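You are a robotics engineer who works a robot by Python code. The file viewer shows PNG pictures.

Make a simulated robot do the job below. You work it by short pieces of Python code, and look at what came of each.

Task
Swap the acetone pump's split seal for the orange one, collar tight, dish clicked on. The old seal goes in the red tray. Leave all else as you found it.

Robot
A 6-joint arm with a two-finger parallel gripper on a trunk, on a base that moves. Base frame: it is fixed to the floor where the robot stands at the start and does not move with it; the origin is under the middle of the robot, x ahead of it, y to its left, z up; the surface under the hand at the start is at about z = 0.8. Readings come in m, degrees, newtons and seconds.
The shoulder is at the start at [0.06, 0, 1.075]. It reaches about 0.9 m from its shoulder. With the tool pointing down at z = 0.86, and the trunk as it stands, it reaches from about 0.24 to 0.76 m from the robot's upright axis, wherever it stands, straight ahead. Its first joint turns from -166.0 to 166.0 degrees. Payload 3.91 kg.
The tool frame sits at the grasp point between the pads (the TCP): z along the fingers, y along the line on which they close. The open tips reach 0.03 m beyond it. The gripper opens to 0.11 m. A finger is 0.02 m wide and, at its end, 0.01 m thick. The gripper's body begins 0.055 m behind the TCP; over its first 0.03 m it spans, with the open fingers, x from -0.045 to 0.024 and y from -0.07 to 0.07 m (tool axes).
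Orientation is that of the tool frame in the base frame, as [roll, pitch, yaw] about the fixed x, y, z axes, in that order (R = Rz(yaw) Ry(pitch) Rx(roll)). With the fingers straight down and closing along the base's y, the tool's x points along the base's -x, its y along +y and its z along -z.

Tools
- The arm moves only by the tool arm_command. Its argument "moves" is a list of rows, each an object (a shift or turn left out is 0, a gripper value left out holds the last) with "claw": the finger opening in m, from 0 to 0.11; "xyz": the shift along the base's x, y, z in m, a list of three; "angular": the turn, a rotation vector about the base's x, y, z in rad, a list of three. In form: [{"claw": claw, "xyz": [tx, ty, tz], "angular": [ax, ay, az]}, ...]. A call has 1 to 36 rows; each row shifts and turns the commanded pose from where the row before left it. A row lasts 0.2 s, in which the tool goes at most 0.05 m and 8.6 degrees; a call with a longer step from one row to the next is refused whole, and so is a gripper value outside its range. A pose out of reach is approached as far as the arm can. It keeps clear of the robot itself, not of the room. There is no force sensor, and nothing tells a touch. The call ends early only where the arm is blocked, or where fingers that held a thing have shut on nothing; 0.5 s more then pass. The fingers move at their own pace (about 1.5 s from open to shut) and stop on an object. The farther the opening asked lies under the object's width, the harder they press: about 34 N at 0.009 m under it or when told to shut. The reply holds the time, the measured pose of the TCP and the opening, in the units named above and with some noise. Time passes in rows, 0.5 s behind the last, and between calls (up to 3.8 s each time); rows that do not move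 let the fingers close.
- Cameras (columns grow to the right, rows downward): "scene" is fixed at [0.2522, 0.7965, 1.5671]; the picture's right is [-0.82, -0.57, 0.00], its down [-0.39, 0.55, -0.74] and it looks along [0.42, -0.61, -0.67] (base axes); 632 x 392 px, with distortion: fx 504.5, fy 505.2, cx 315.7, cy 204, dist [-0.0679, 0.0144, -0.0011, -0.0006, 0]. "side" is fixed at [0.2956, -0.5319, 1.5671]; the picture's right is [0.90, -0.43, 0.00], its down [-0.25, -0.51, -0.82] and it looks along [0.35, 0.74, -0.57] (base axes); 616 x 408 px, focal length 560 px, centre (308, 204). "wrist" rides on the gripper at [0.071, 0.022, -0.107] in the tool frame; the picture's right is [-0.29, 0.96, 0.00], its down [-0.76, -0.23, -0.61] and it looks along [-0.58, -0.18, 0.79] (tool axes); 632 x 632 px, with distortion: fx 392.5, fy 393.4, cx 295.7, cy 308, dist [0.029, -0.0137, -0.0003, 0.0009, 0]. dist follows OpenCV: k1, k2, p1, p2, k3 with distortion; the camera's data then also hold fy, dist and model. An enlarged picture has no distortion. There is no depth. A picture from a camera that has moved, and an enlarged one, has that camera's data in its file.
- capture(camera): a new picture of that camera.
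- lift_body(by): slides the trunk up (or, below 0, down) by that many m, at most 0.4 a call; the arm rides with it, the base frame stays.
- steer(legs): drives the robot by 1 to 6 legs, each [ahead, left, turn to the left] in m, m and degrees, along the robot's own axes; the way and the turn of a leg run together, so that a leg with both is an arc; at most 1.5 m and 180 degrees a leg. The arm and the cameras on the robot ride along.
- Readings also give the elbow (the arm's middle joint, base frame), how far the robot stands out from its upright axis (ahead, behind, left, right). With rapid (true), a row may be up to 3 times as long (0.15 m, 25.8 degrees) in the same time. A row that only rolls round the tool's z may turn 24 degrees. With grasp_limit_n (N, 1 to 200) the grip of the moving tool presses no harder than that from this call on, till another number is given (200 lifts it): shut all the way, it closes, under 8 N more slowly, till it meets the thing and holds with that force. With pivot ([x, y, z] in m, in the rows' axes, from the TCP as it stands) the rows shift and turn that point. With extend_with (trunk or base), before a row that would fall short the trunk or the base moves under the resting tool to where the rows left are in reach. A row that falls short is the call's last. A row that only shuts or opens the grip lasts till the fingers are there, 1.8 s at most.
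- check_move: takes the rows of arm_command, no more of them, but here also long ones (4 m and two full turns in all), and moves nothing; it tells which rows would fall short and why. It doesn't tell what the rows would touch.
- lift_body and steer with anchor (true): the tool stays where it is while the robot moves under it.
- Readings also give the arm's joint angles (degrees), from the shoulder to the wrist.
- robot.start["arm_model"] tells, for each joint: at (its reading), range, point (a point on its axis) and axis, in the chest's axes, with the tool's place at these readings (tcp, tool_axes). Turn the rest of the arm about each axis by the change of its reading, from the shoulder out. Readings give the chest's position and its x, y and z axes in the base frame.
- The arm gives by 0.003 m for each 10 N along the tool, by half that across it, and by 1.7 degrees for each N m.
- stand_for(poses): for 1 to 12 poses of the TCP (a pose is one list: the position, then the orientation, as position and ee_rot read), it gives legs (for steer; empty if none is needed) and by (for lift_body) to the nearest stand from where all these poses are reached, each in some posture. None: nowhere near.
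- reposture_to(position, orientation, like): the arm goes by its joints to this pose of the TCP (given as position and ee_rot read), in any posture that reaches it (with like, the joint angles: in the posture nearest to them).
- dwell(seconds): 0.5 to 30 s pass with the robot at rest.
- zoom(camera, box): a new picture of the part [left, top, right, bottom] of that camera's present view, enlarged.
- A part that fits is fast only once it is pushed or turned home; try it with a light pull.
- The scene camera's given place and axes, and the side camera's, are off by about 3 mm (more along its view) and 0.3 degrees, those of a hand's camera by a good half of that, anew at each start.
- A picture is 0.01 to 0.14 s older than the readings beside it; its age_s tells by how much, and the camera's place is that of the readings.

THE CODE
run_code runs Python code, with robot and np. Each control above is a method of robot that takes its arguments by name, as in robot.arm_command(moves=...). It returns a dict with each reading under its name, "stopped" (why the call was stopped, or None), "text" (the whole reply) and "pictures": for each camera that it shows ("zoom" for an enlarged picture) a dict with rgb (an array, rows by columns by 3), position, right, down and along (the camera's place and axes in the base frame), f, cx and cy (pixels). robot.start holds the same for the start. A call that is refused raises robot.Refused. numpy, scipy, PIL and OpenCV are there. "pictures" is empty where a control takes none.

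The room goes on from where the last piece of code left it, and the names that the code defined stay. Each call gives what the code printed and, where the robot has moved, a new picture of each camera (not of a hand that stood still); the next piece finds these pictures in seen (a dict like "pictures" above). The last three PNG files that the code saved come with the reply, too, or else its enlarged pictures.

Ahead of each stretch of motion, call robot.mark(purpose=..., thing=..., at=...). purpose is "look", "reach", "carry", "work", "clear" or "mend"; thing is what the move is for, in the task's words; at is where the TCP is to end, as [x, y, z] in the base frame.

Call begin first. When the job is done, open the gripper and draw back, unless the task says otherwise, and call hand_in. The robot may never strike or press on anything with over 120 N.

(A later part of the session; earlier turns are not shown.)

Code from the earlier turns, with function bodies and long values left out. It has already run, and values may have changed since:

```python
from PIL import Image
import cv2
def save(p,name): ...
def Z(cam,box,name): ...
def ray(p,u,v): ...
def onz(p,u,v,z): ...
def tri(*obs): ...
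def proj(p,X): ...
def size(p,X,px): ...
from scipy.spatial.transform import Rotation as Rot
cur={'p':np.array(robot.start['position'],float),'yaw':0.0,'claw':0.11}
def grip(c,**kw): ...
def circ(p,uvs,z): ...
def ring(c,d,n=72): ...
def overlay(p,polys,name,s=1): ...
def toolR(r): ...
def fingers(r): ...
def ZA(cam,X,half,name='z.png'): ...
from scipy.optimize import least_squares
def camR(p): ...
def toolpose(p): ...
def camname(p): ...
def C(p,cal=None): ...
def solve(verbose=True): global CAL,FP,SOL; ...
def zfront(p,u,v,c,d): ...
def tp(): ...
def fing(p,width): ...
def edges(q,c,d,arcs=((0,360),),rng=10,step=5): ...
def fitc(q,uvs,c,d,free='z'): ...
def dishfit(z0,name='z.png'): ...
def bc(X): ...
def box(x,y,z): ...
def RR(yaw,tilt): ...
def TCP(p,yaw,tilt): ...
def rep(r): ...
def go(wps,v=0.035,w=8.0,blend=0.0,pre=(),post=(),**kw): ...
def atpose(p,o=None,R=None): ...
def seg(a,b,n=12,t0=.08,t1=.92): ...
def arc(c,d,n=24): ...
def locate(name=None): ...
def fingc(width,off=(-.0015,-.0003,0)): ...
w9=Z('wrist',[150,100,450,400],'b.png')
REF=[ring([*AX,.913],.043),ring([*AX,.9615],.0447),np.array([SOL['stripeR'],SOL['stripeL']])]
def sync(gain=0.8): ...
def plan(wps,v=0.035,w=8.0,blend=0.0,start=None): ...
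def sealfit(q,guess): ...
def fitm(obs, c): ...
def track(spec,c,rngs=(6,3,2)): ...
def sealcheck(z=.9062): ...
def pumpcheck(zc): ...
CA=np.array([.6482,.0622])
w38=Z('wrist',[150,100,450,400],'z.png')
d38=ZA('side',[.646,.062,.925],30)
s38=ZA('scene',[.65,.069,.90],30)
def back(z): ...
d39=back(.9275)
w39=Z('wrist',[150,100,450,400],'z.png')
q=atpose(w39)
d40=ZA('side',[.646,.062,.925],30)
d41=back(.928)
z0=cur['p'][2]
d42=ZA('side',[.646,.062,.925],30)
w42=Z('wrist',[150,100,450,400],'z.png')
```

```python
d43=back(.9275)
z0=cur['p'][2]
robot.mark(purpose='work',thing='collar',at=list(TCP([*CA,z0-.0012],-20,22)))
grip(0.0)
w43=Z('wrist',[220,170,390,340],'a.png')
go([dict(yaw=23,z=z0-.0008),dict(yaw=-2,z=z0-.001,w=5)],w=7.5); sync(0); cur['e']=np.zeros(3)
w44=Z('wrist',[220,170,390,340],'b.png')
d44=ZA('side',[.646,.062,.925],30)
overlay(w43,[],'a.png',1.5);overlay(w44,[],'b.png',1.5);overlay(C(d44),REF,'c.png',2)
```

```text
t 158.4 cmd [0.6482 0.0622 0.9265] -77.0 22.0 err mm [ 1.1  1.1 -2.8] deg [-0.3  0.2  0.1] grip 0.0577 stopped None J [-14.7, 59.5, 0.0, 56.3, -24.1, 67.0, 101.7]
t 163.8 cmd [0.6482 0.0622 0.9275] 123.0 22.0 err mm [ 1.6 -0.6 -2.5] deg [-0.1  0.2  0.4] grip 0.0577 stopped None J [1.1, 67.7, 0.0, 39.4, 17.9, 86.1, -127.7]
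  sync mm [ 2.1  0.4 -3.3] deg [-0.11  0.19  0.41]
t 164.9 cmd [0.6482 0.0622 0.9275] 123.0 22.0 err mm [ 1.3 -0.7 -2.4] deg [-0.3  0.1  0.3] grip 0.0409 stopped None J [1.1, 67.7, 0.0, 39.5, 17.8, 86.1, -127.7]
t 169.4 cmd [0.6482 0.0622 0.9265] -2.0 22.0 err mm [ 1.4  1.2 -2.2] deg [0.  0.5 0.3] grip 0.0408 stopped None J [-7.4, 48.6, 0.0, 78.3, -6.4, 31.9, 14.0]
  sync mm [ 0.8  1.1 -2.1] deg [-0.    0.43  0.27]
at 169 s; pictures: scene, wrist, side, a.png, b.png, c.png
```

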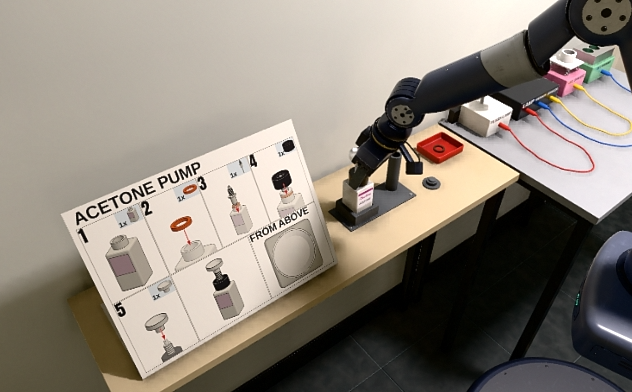

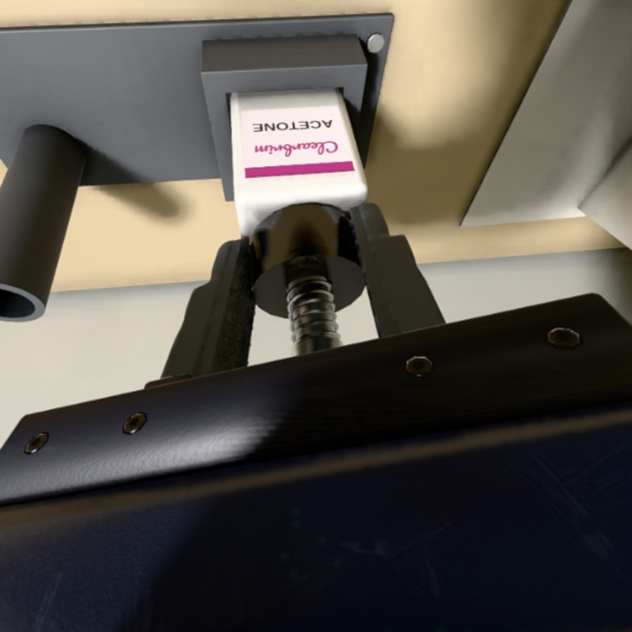

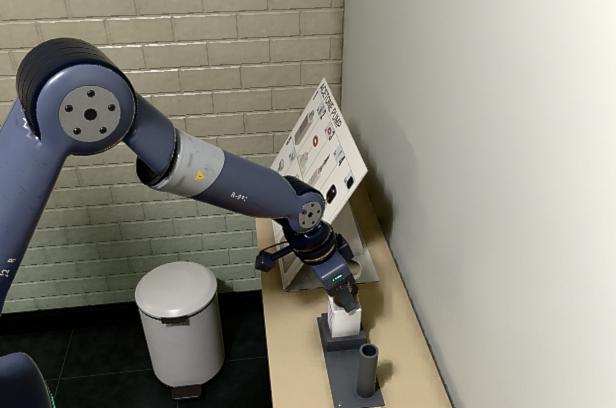

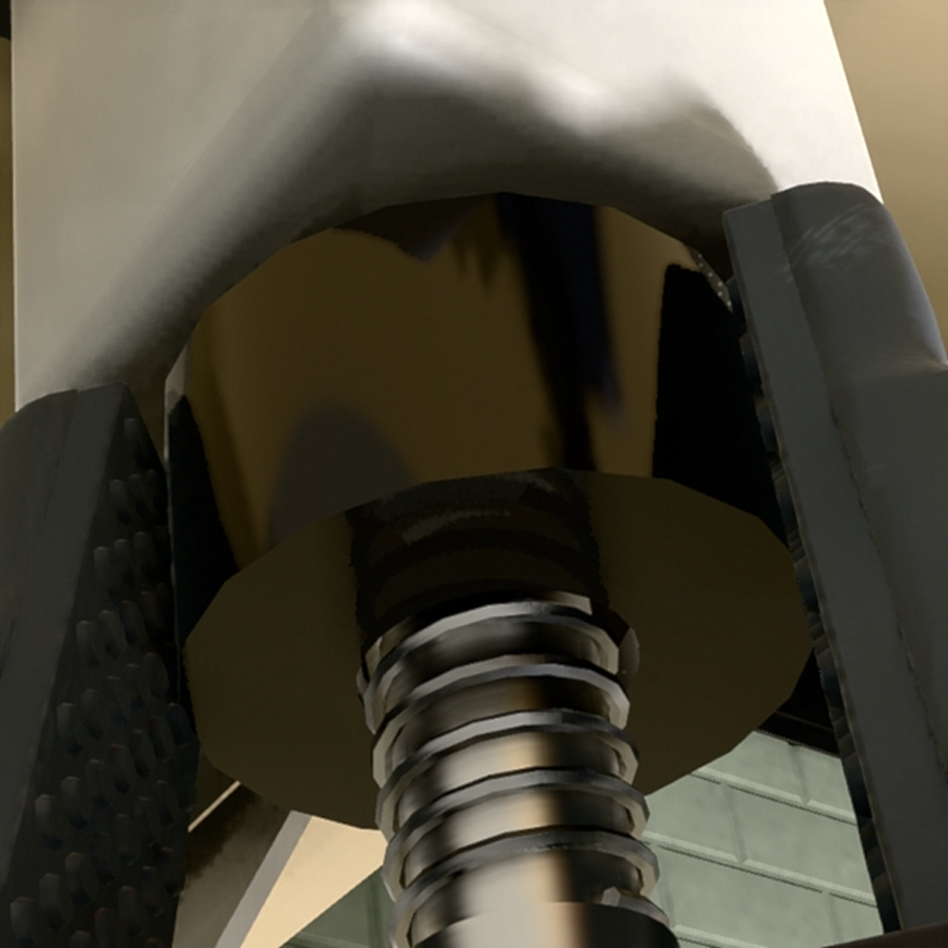

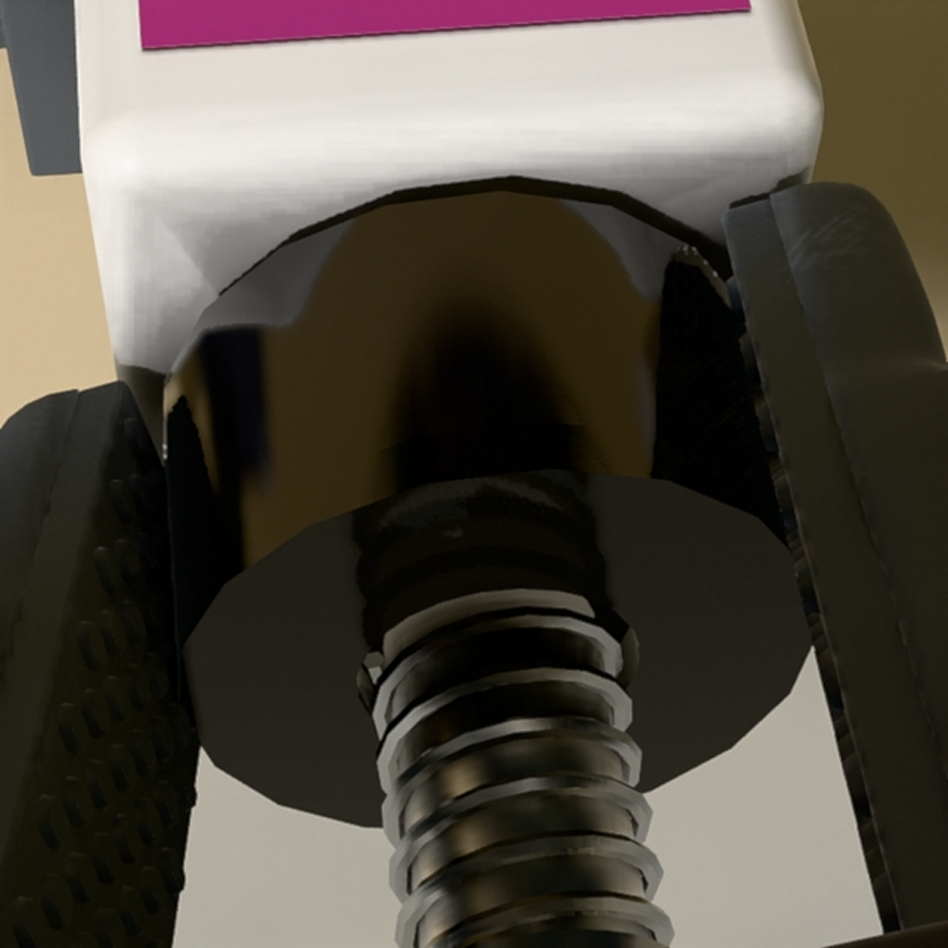

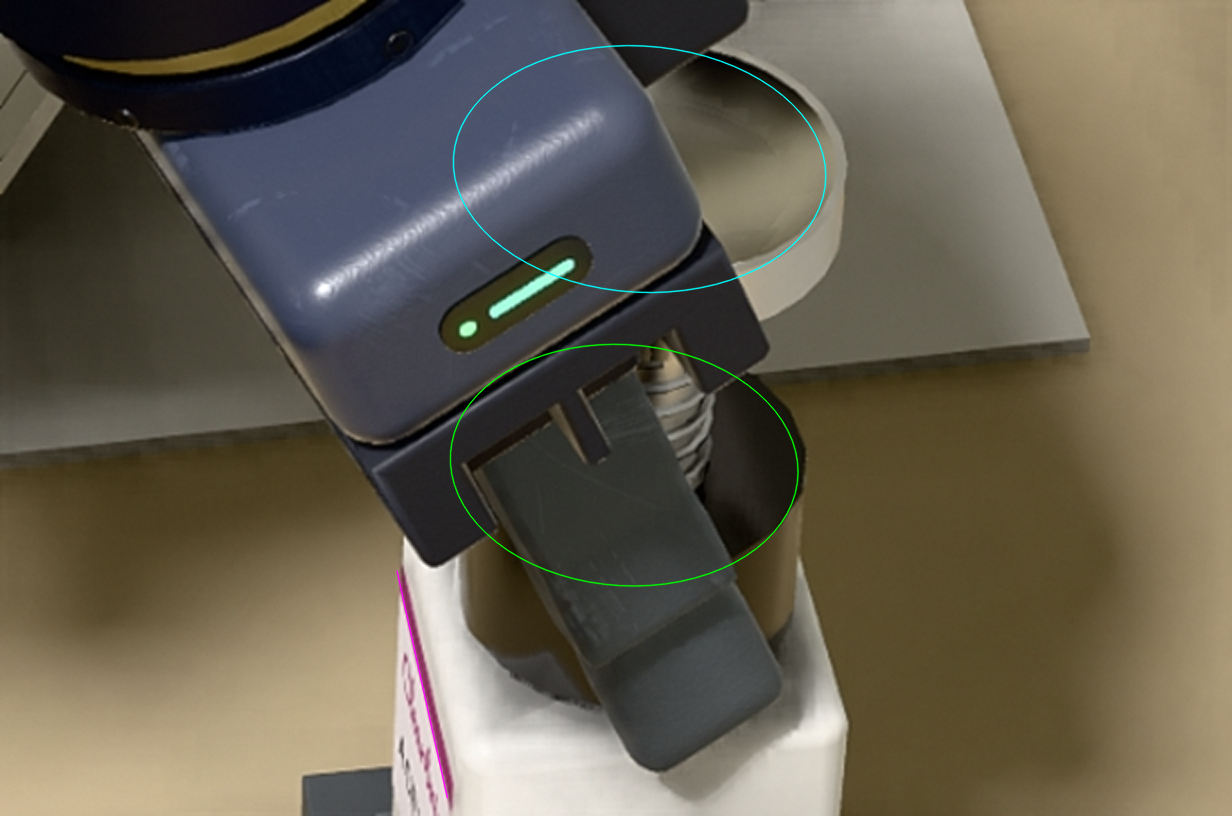

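```python
def yawerr(r): return Rot.from_matrix(toolR(r)@RR(cur['yaw'],cur['tilt']).T).as_rotvec(degrees=True)[2]
cur['e']=np.radians([0,.25,0])
pics=[]
for i in range(4):
    r=go([dict(yaw=cur['yaw']-16,d=[-.0006,-.0004,-.0001] if i==0 else [0,0,-.0001])],w=5.5); sync(0); cur['e']=np.zeros(3)
    pics.append(Z('wrist',[220,170,390,340],'z.png'))
    if yawerr(r)>0.85 or abs(r['grip_width']-.0408)>.0003: break
    if i==1: break
d45=ZA('side',[.646,.062,.925],30)
overlay(pics[0],[],'a.png',1.5);overlay(pics[-1],[],'b.png',1.5);overlay(C(d45),REF,'c.png',2)
```

```text
t 170.4 cmd [0.6476 0.0618 0.9264] -18.0 22.0 err mm [ 0.2  1.9 -2. ] deg [-0.5 -0.1  1.2] grip 0.0406 stopped None J [-10.1, 49.2, 0.0, 77.1, -17.7, 35.1, 39.7]
  sync mm [ 0.4  1.1 -2.5] deg [-0.4  -0.03  1.2 ]
at 170 s; pictures: scene, wrist, side, a.png, b.png, c.png
```

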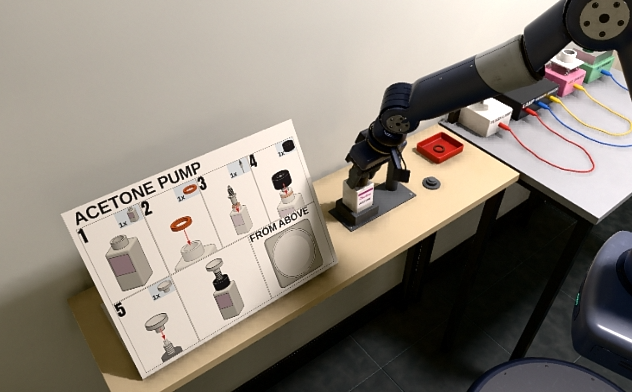

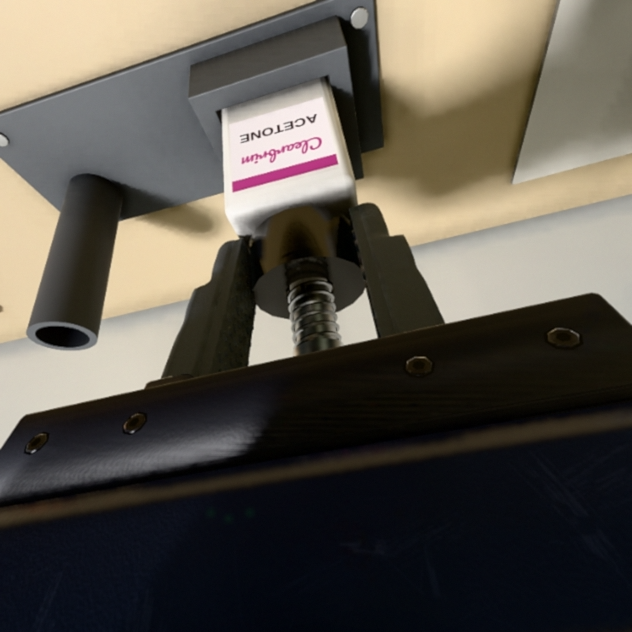

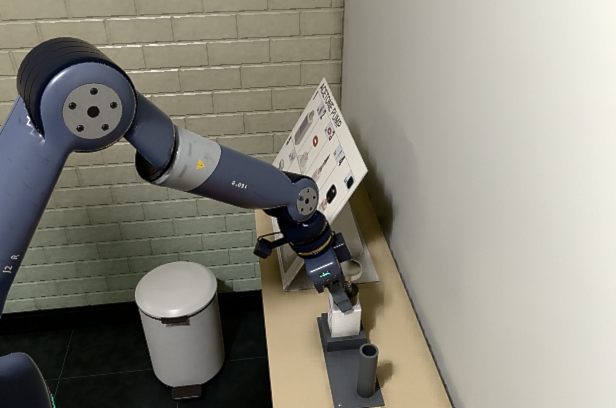

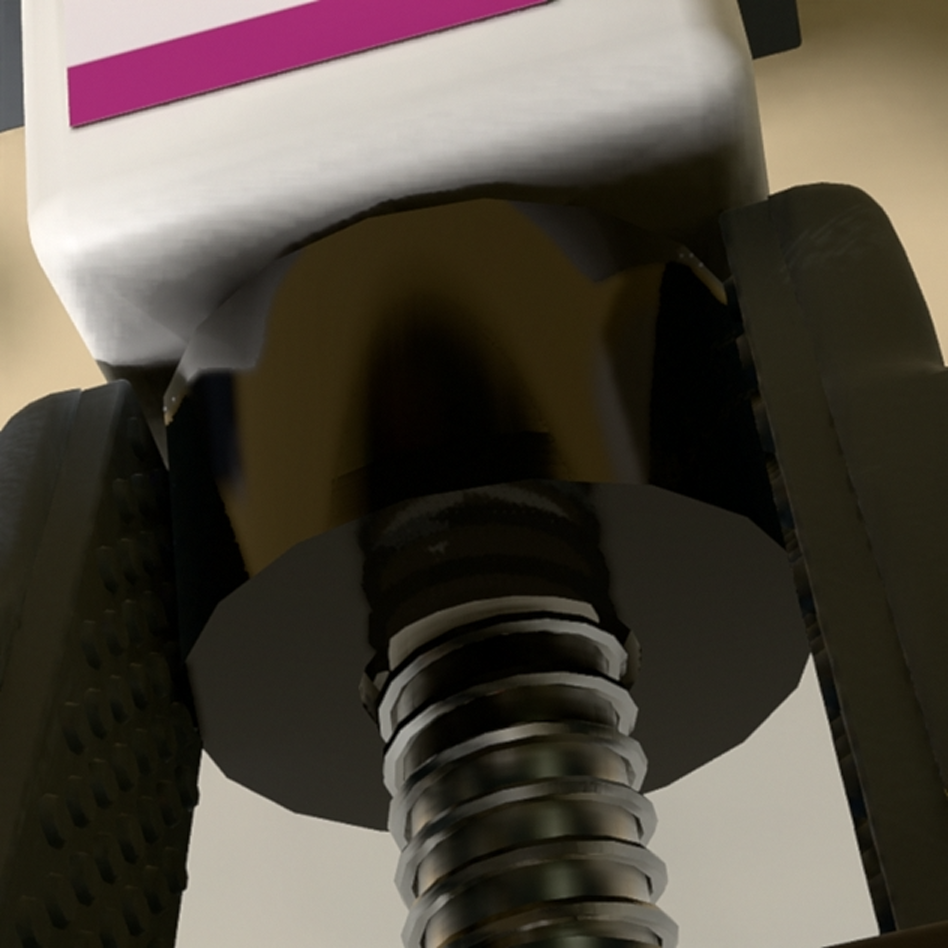

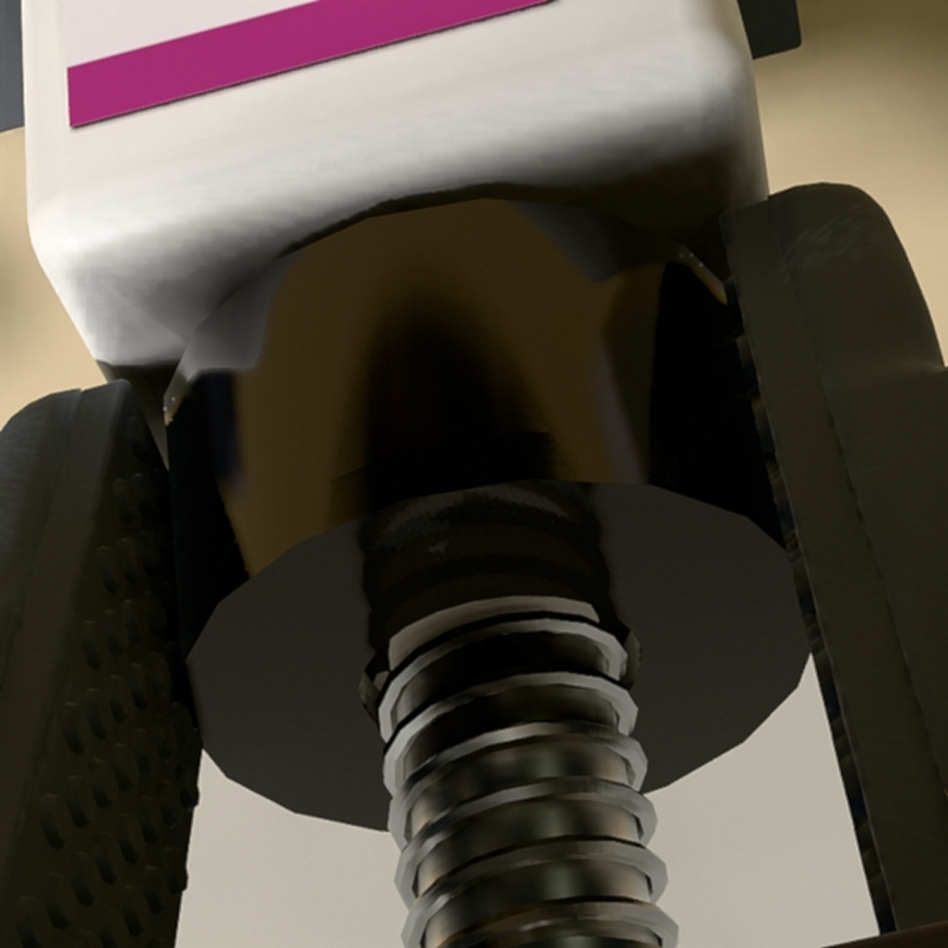

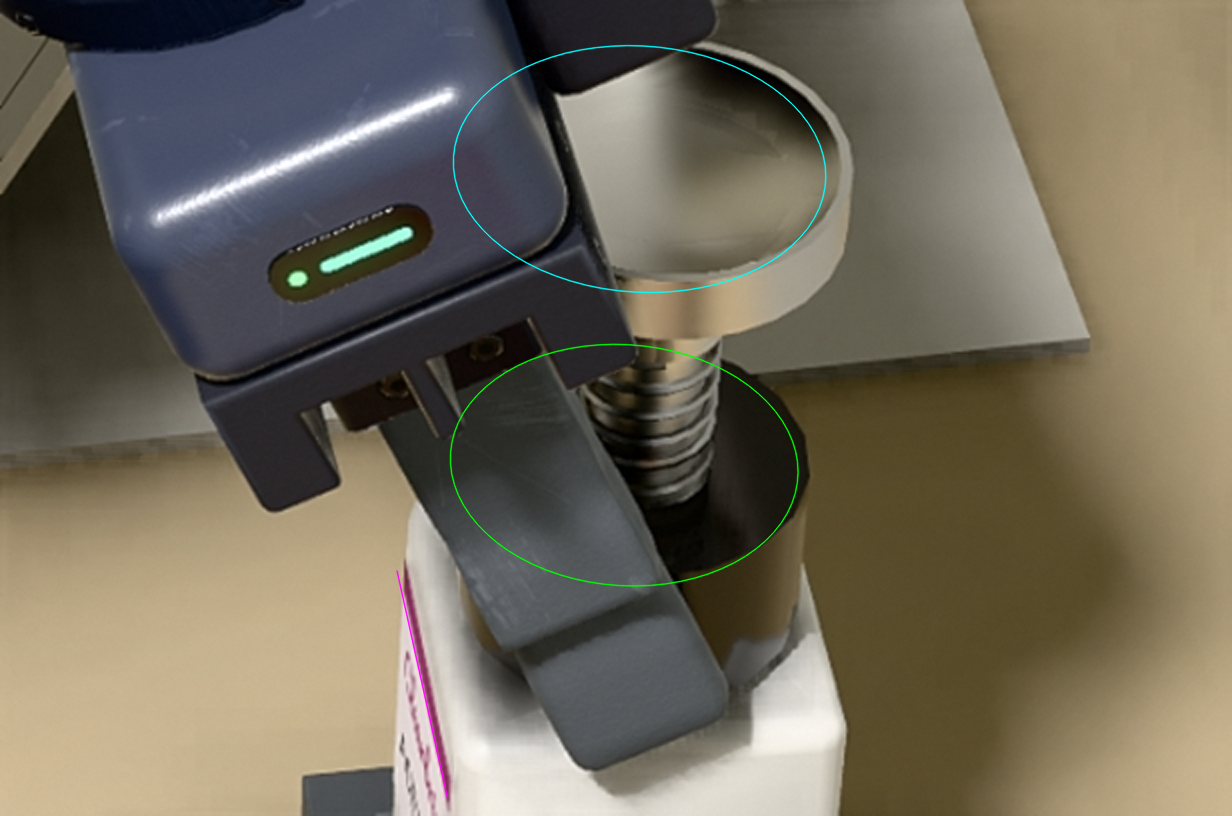

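```python
wA=Z('wrist',[200,130,400,330],'z.png'); qA=C(wA)
r=go([dict(yaw=cur['yaw']-8,d=[-.0003,-.0004,-.0003])],w=3.5); sync(0); cur['e']=np.zeros(3)
wB=Z('wrist',[200,130,400,330],'z.png'); qB=C(wB)
w46=Z('wrist',[220,170,390,340],'z.png')
def bright(p,n):
    im=(255*(np.asarray(p['rgb'])/255.)**0.55).astype(np.uint8); Image.fromarray(cv2.resize(im,None,fx=1.5,fy=1.5,interpolation=cv2.INTER_CUBIC)).save(n)
bright(wA,'a.png');bright(wB,'b.png');overlay(w46,[],'c.png',1.5)
```

```text
t 171.4 cmd [0.6473 0.0614 0.9261] -26.0 22.0 err mm [ 0.7  0.7 -1.4] deg [-0.3 -0.1  1.7] grip 0.0406 stopped None J [-11.2, 50.0, 0.0, 75.6, -21.2, 38.0, 50.4]
  sync mm [ 0.5  0.  -1.9] deg [-0.32 -0.1   1.62]
at 171 s; pictures: scene, wrist, side, a.png, b.png, c.png
```

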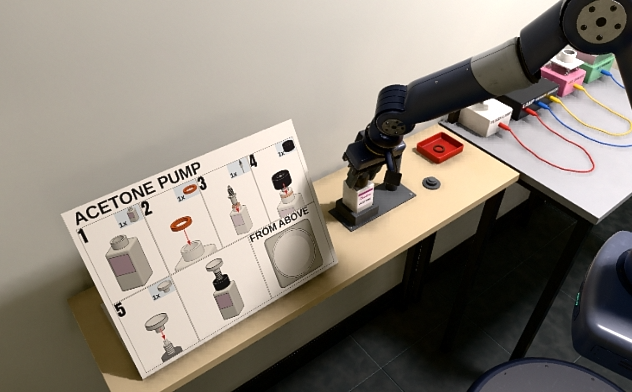

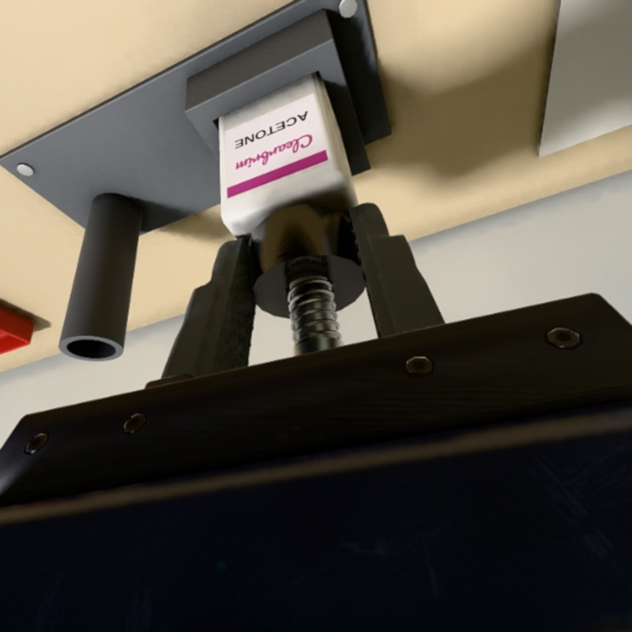

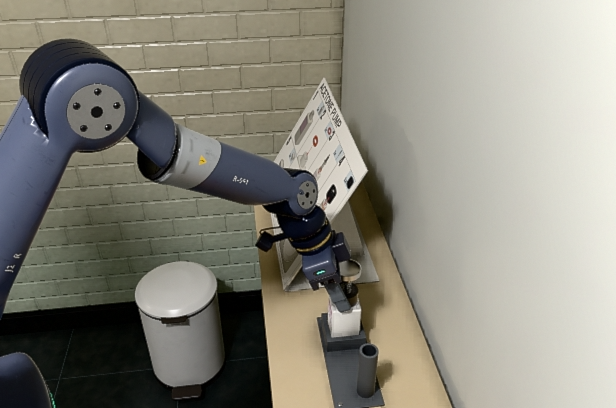

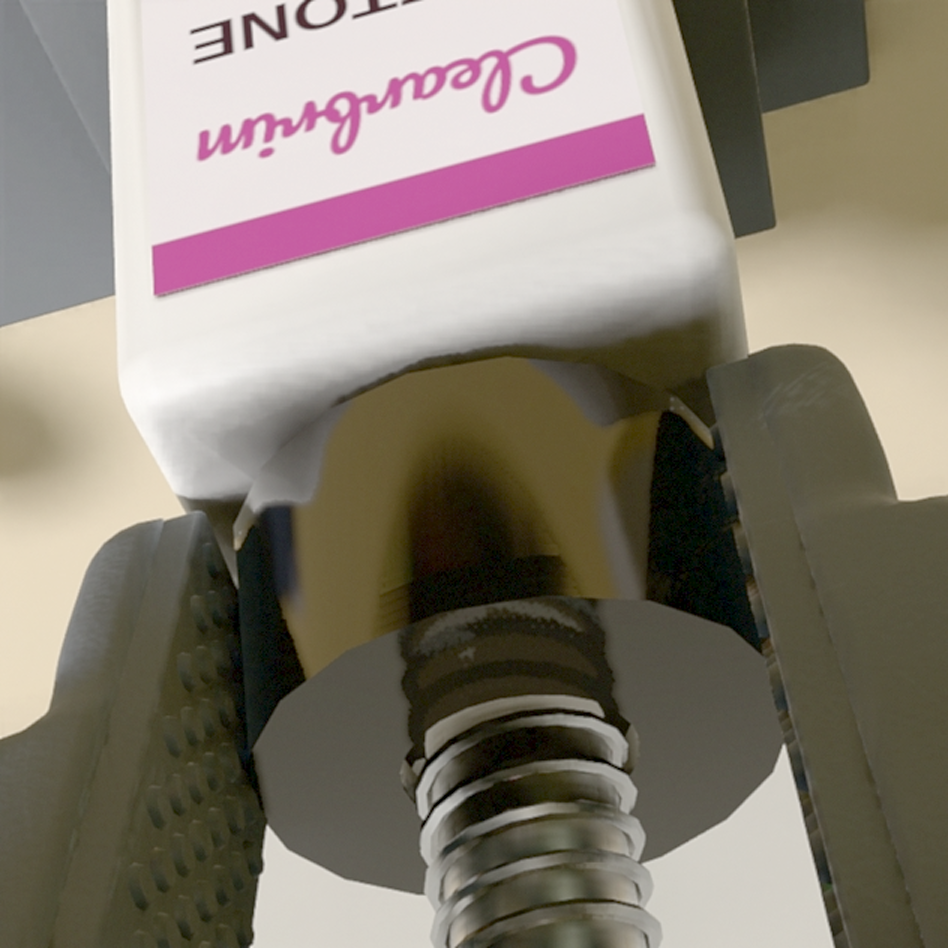

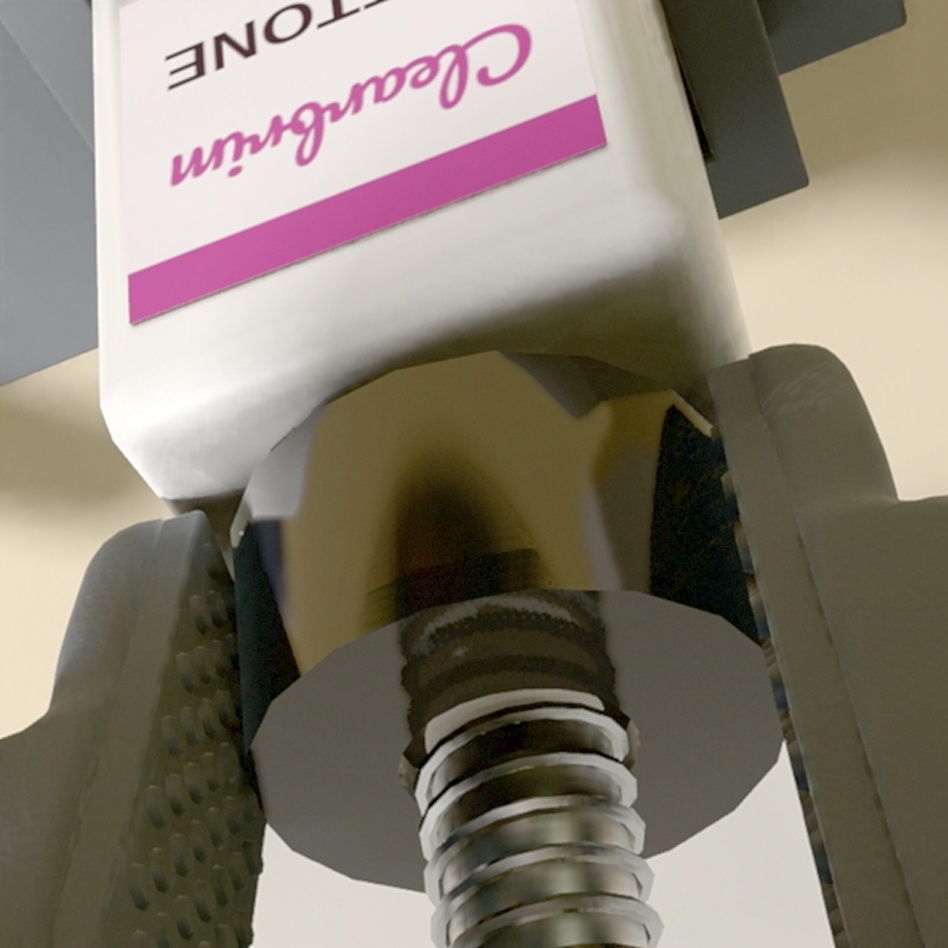

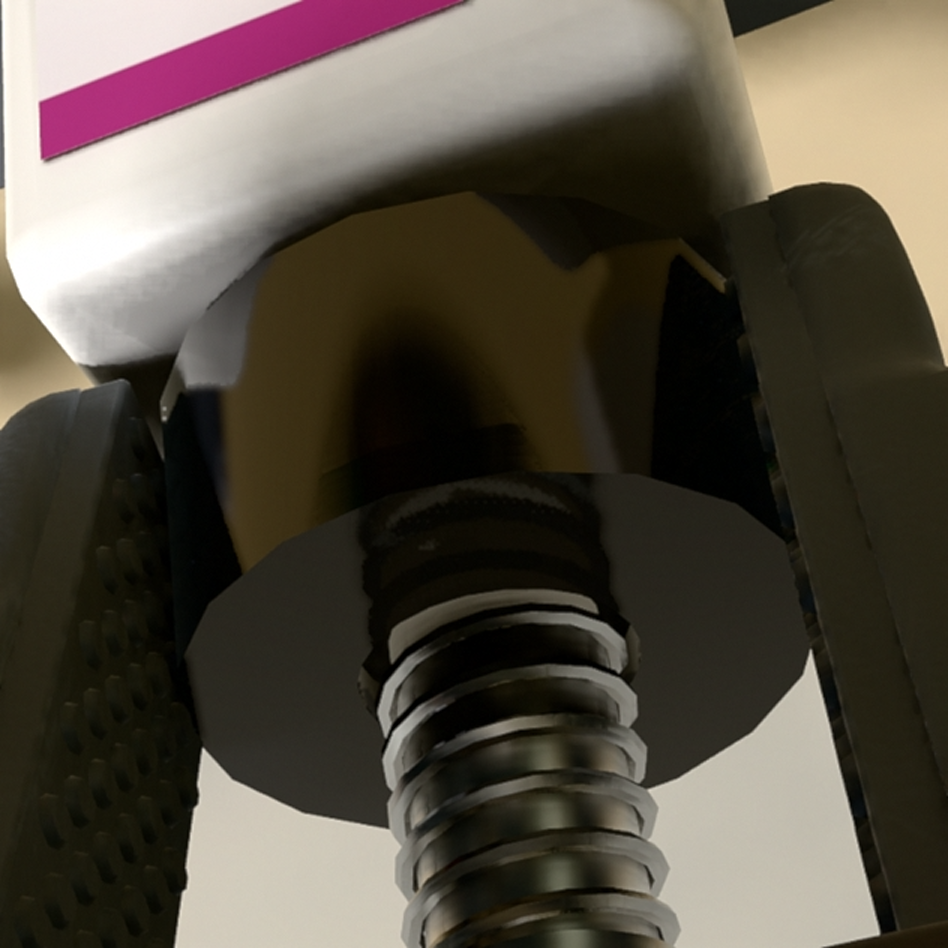

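```python
def rel(p,stripe,verts,bot,s=1.5):
    # one rigid pose for bottle+collar: unknown 6 dof, collar angle, collar height
    q=atpose(p,TCP([.648,.062,.9245],-20,22),RR(-20,22))
    def model(x,k):
        R=Rot.from_rotvec([x[3],x[4],0]).as_matrix()@Rot.from_euler('z',x[5]).as_matrix()
        P=[[.0247,.0199,-.0347],[.0247,-.0199,-.0347],[.0247,.0199,-.0400],[.0247,-.0199,-.0400]]
        return R,np.array(P)@R.T+x[:3]
    def res(x):
        R,P=model(x,0); out=list((proj(q,P)-(np.array(stripe)+.5)/s+.5).ravel())
        a=x[6]+np.radians(np.arange(18)*20)
        for vs,dz in((verts,0),(bot,-.0235)):
            V=np.c_[.0215*np.cos(a),.0215*np.sin(a),np.full(18,x[7]+dz)]@R.T+x[:3]; U=proj(q,V)
            for v in vs:
                d=U-((np.array(v)+.5)/s-.5); out+=list(d[np.linalg.norm(d,axis=1).argmin()])
        return np.array(out)
    best=None
    for a0 in(0,7,14):
      for y0 in (150,160,170):
        s_=least_squares(res,[.648,.062,.914,0,0,np.radians(y0),np.radians(a0),0],x_scale=.001)
        if best is None or s_.cost<best.cost: best=s_
    x=best.x; print('bottle yaw',round(np.degrees(x[5]),1),'collar rel',round(np.degrees(x[6])%20,1),'dz mm',round(x[7]*1000,2),'tilt',np.degrees(x[3:5]).round(1),'rms',round(np.sqrt(2*best.cost/len(best.fun)),2))
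rel(wA,[(154,294),(655,163),(152,246),(644,114)],[(644,599),(722,622),(279,700),(252,750),(345,878),(728,818),(771,774)],[(510,357)])
rel(wB,[(131,323),(607,145),(128,275),(597,95)],[(637,591),(718,615),(272,700),(250,748),(351,878),(733,810),(774,767)],[(498,351)])
rel(w9,[(159,214),(358,120),(158,194),(353,99)],[(387,324),(425,335),(228,372),(217,393)],[(316,219)],s=1)
```

```text
bottle yaw 157.9 collar rel 3.6 dz mm -0.22 tilt [0.6 0.6] rms 2.04
bottle yaw 164.9 collar rel 18.3 dz mm -0.26 tilt [0.3 0.5] rms 1.91
bottle yaw 169.3 collar rel 14.7 dz mm 0.51 tilt [-0.2  1.5] rms 2.14
at 171 s; pictures: none, as the robot has not moved
```

```python
robot.mark(purpose='clear',thing='collar',at=list(TCP(cur['p'],cur['yaw'],22)))
grip(0.062); sync(.8)
wC=Z('wrist',[200,130,400,330],'z.png')
robot.mark(purpose='reach',thing='dish',at=[.648,.0622,.964])
go([dict(p=[.648,.0622,.964],tilt=0)],w=7); sync(.5)
w47=Z('wrist',[150,100,450,400],'z.png');q=atpose(w47)
d47=ZA('side',[.646,.062,.925],30)
bright(wC,'a.png');overlay(q,[ring([*cur['p'][:2],.9615],.0447)],'b.png',1.5);overlay(C(d47),REF,'c.png',2)
```

```text
t 171.9 cmd [0.6473 0.0614 0.9261] -26.0 22.0 err mm [ 0.7  0.4 -3.8] deg [-0.4  0.1  0.2] grip 0.0626 stopped None J [-11.4, 50.3, 0.0, 75.3, -21.8, 38.6, 52.3]
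  sync mm [ 0.1  0.2 -4.1] deg [-0.35  0.06  0.16]
t 173.8 cmd [0.648  0.0622 0.964 ] -26.0 0.0 err mm [-0.3  0.4 -0.3] deg [ 0.4 -0.2  0.1] grip 0.0626 stopped None J [-6.0, 55.1, 0.0, 54.0, 0.3, 70.7, 31.7]
  sync mm [-1.3  0.5 -0.1] deg [ 0.29 -0.13  0.11]
at 174 s; pictures: scene, wrist, side, a.png, b.png, c.png
```

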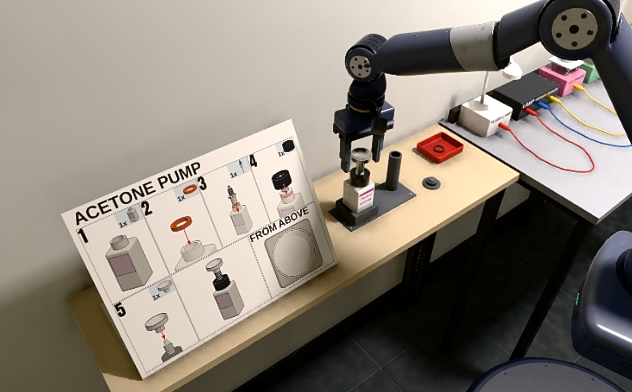

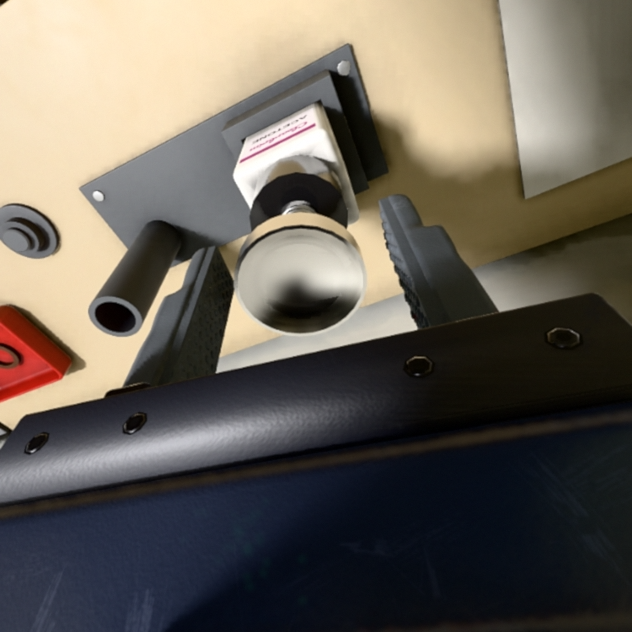

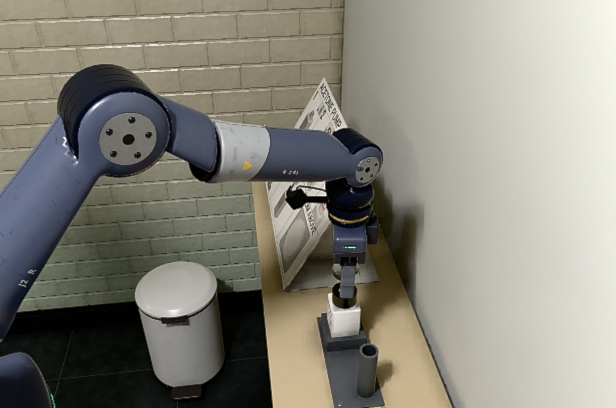

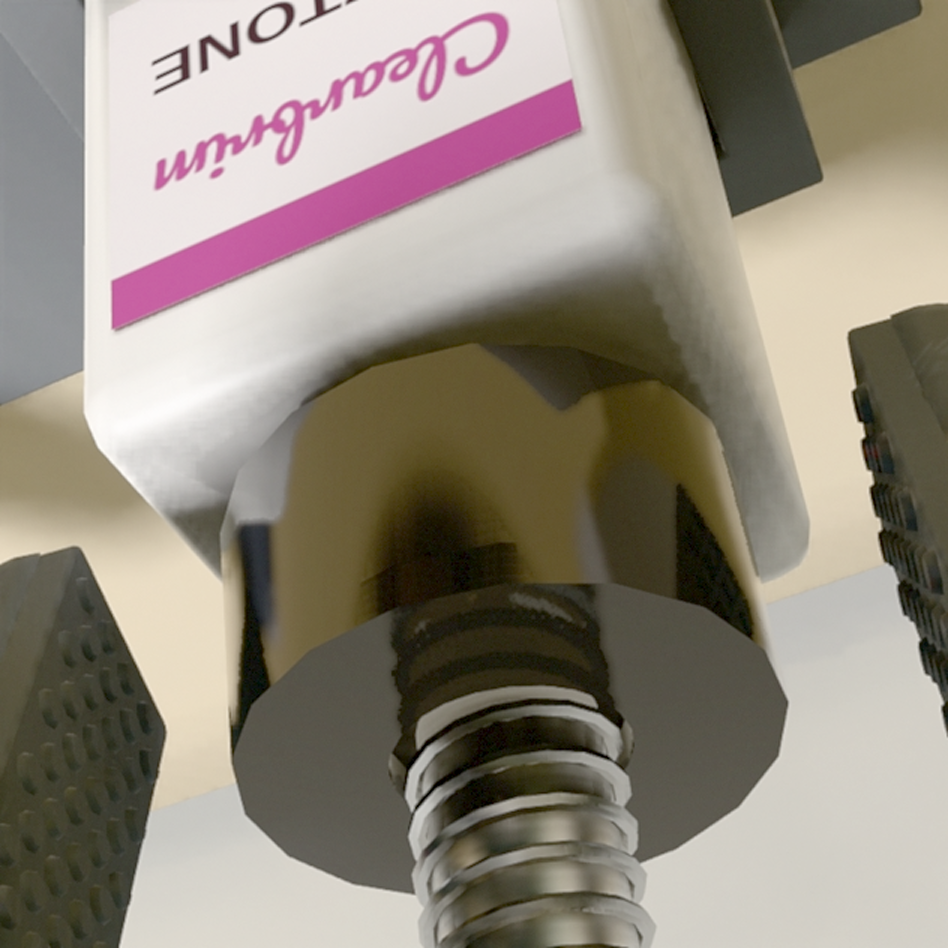

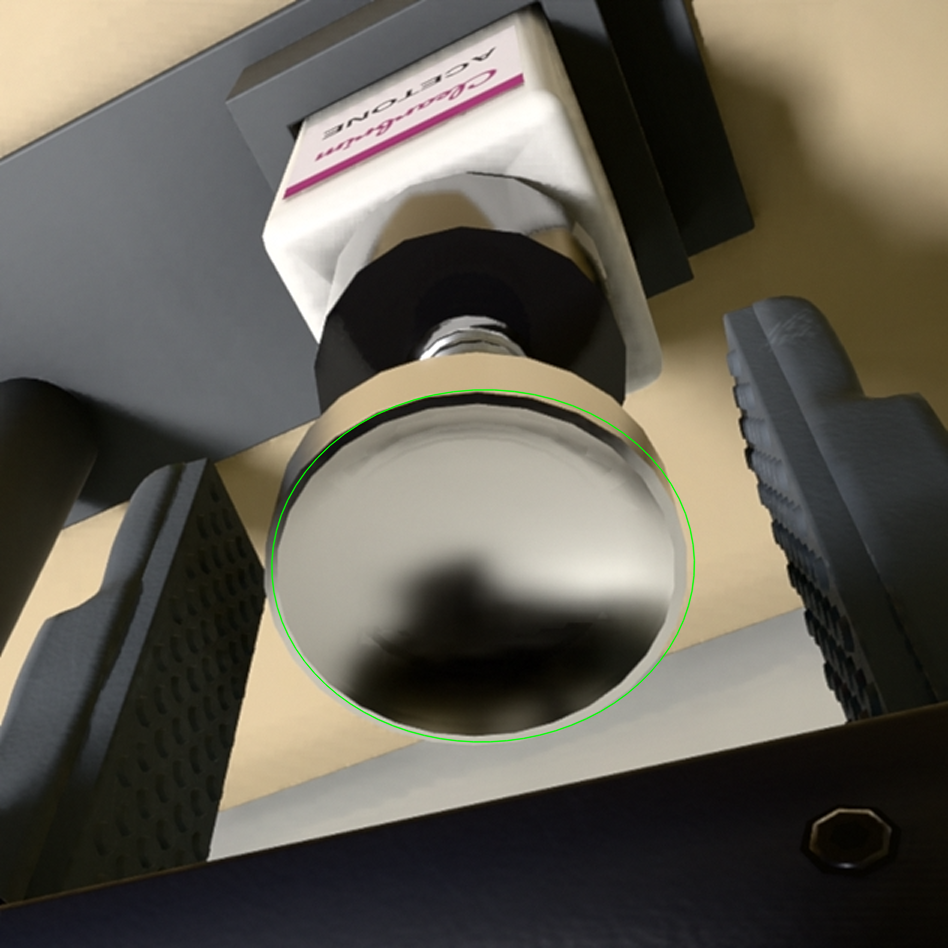

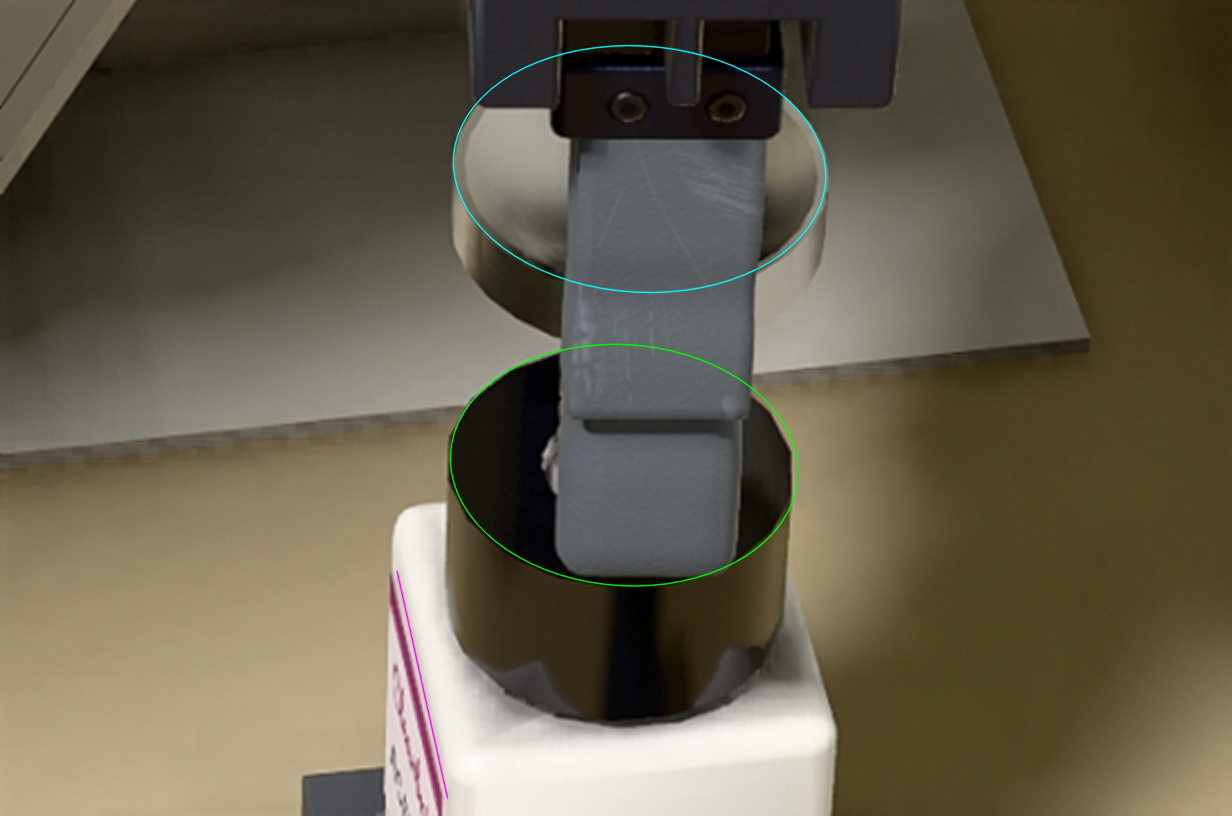

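```python
rel(wC,[(112,330),(581,129),(111,281),(572,79)],[(613,584),(701,605),(765,647),(788,704),(780,756),(739,810),(289,856),(243,811),(232,759),(247,705),(304,652),(392,610)],[(477,343),(573,347),(657,379)])
robot.mark(purpose='work',thing='dish',at=list(cur['p']+[0,0,.004]))
go([dict(d=[-.0003,-.0007,0],claw=.052)],post=[{'claw':0.0}])
wa_=Z('wrist',[150,100,450,400],'a.png')
go([dict(d=[0,0,.0045])],v=.002)
wb_=Z('wrist',[150,100,450,400],'b.png')
s48=ZA('scene',[.65,.069,.90],30)
save(wa_,'a.png');save(wb_,'b.png');overlay(C(s48),REF,'c.png',2)
```

```text
bottle yaw 168.6 collar rel 18.4 dz mm -0.12 tilt [ 0.7 -0.7] rms 2.41
t 175.1 cmd [0.647  0.0618 0.9639] -26.0 0.0 err mm [ 1.1  1.  -0.2] deg [-0.3 -0.3  0.2] grip 0.0435 stopped None J [-6.2, 55.3, 0.0, 53.7, -0.2, 70.8, 32.1]
t 176.0 cmd [0.647  0.0618 0.9684] -26.0 0.0 err mm [ 1.7  0.7 -0.7] deg [ 0.1 -0.2  0.2] grip 0.0435 stopped None J [-5.9, 54.9, 0.0, 53.7, 0.1, 71.1, 31.8]
at 176 s; pictures: scene, wrist, side, a.png, b.png, c.png
```

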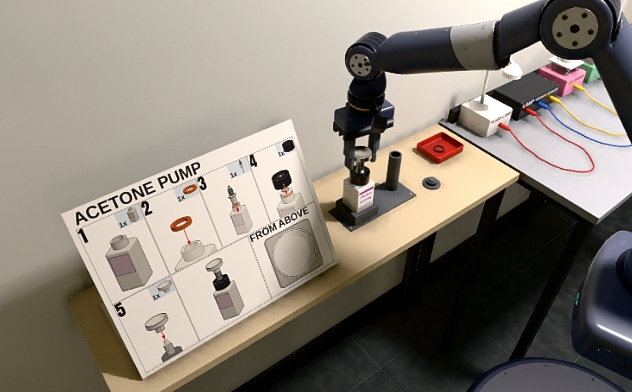

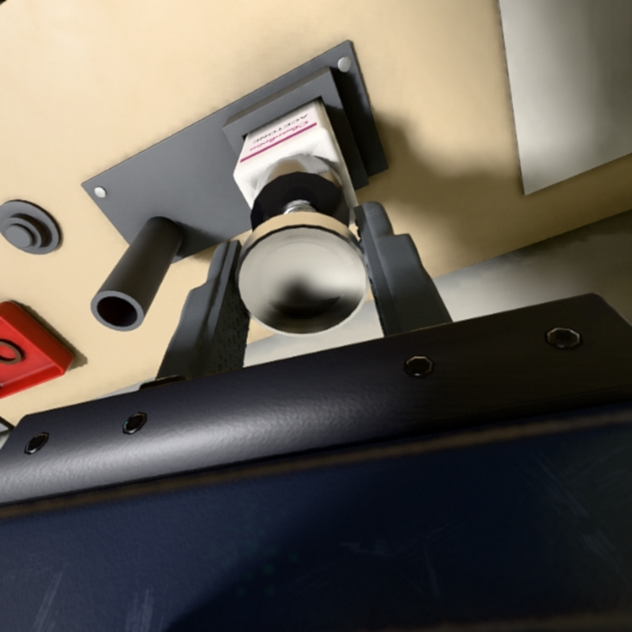

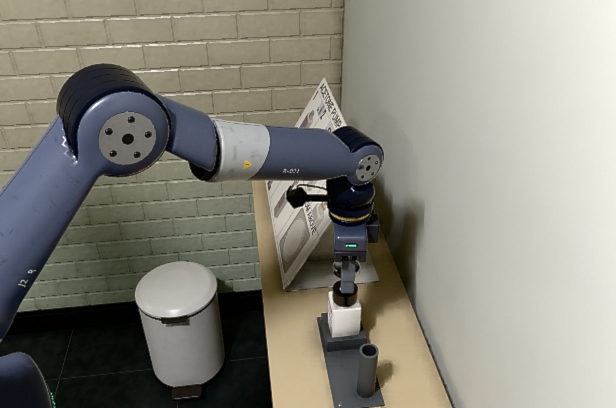

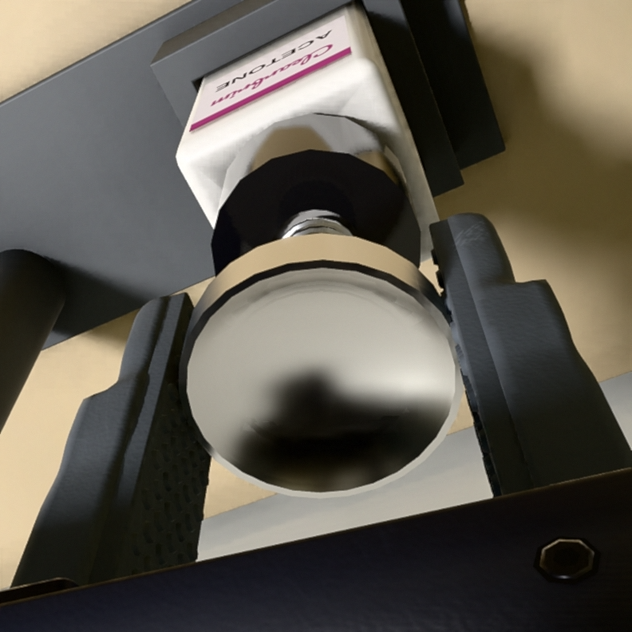

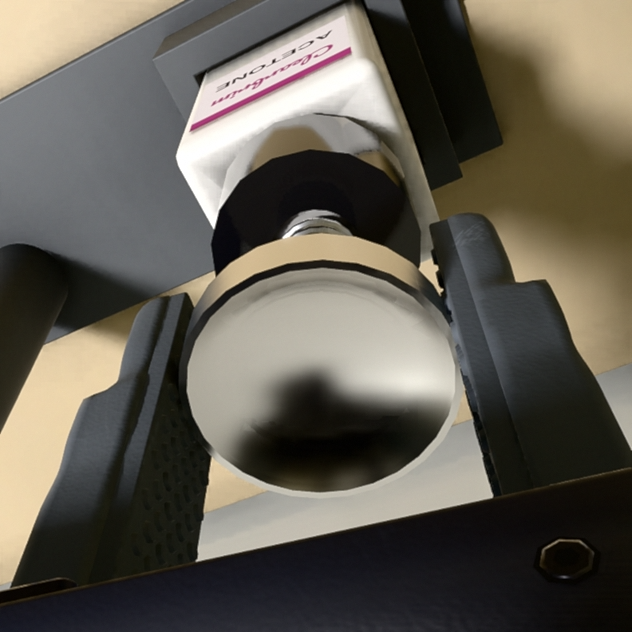

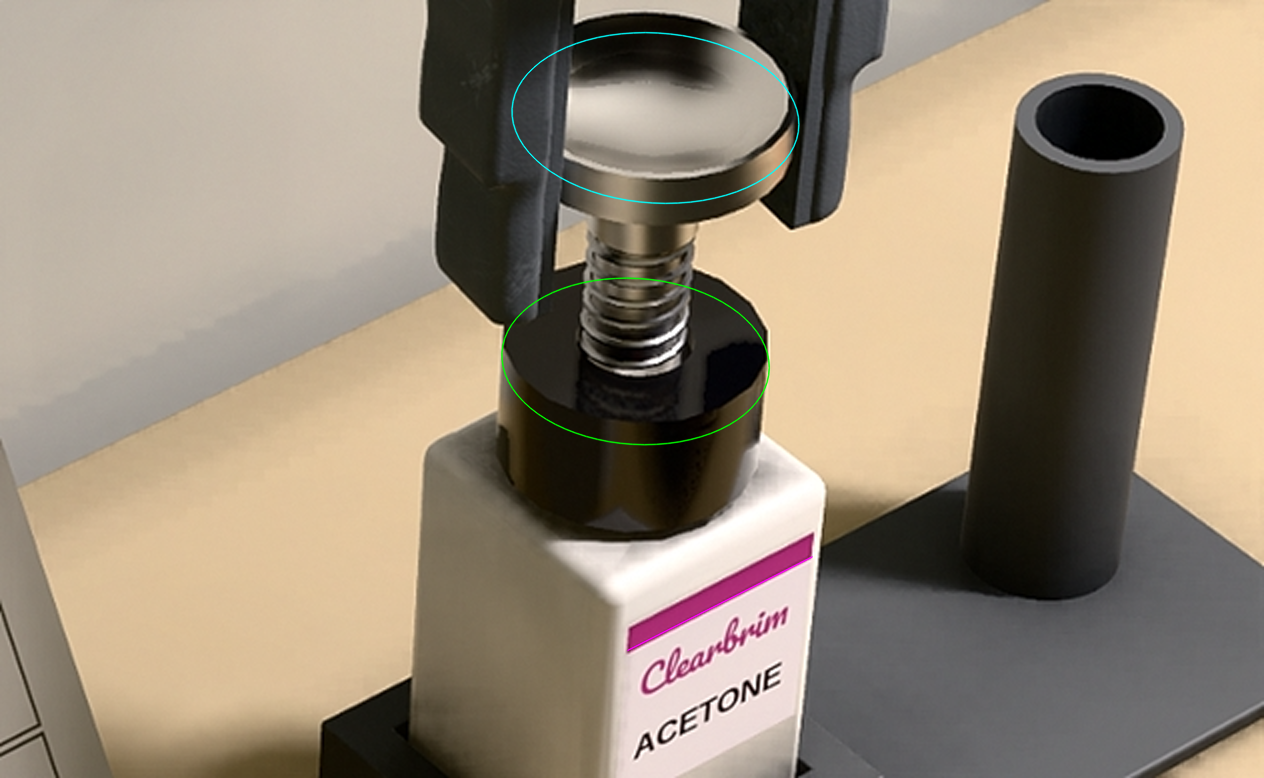

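```python
robot.mark(purpose='clear',thing='acetone pump',at=[.54,.03,1.08])
go([dict(d=[0,0,-.0052])],v=.003,post=[{'claw':0.064}])
go([dict(z=1.015,claw=.08,v=.02),dict(p=[.54,.03,1.08],claw=.11)],v=.03,blend=2)
s49=ZA('scene',[.65,.069,.90],36);s50=ZA('scene',[.6,-.14,.84],55)
d49=ZA('side',[.646,.062,.90],40)
overlay(C(s49),REF,'a.png',2);overlay(C(s50),[],'b.png',2);overlay(C(d49),REF,'c.png',2)
```

```text
t 177.3 cmd [0.647  0.0618 0.9632] -26.0 0.0 err mm [2.1 0.2 0.5] deg [-0.2 -0.1  0.2] grip 0.0637 stopped None J [-6.0, 55.4, 0.0, 53.6, 0.0, 70.9, 31.8]
t 179.7 cmd [0.54 0.03 1.08] -26.0 0.0 err mm [ 2.1 -0.4  0. ] deg [-0.1 -0.3  0. ] grip 0.1085 stopped None J [-3.6, 31.3, 0.0, 73.8, -0.1, 74.6, 29.6]
at 180 s; pictures: scene, wrist, side, a.png, b.png, c.png
```

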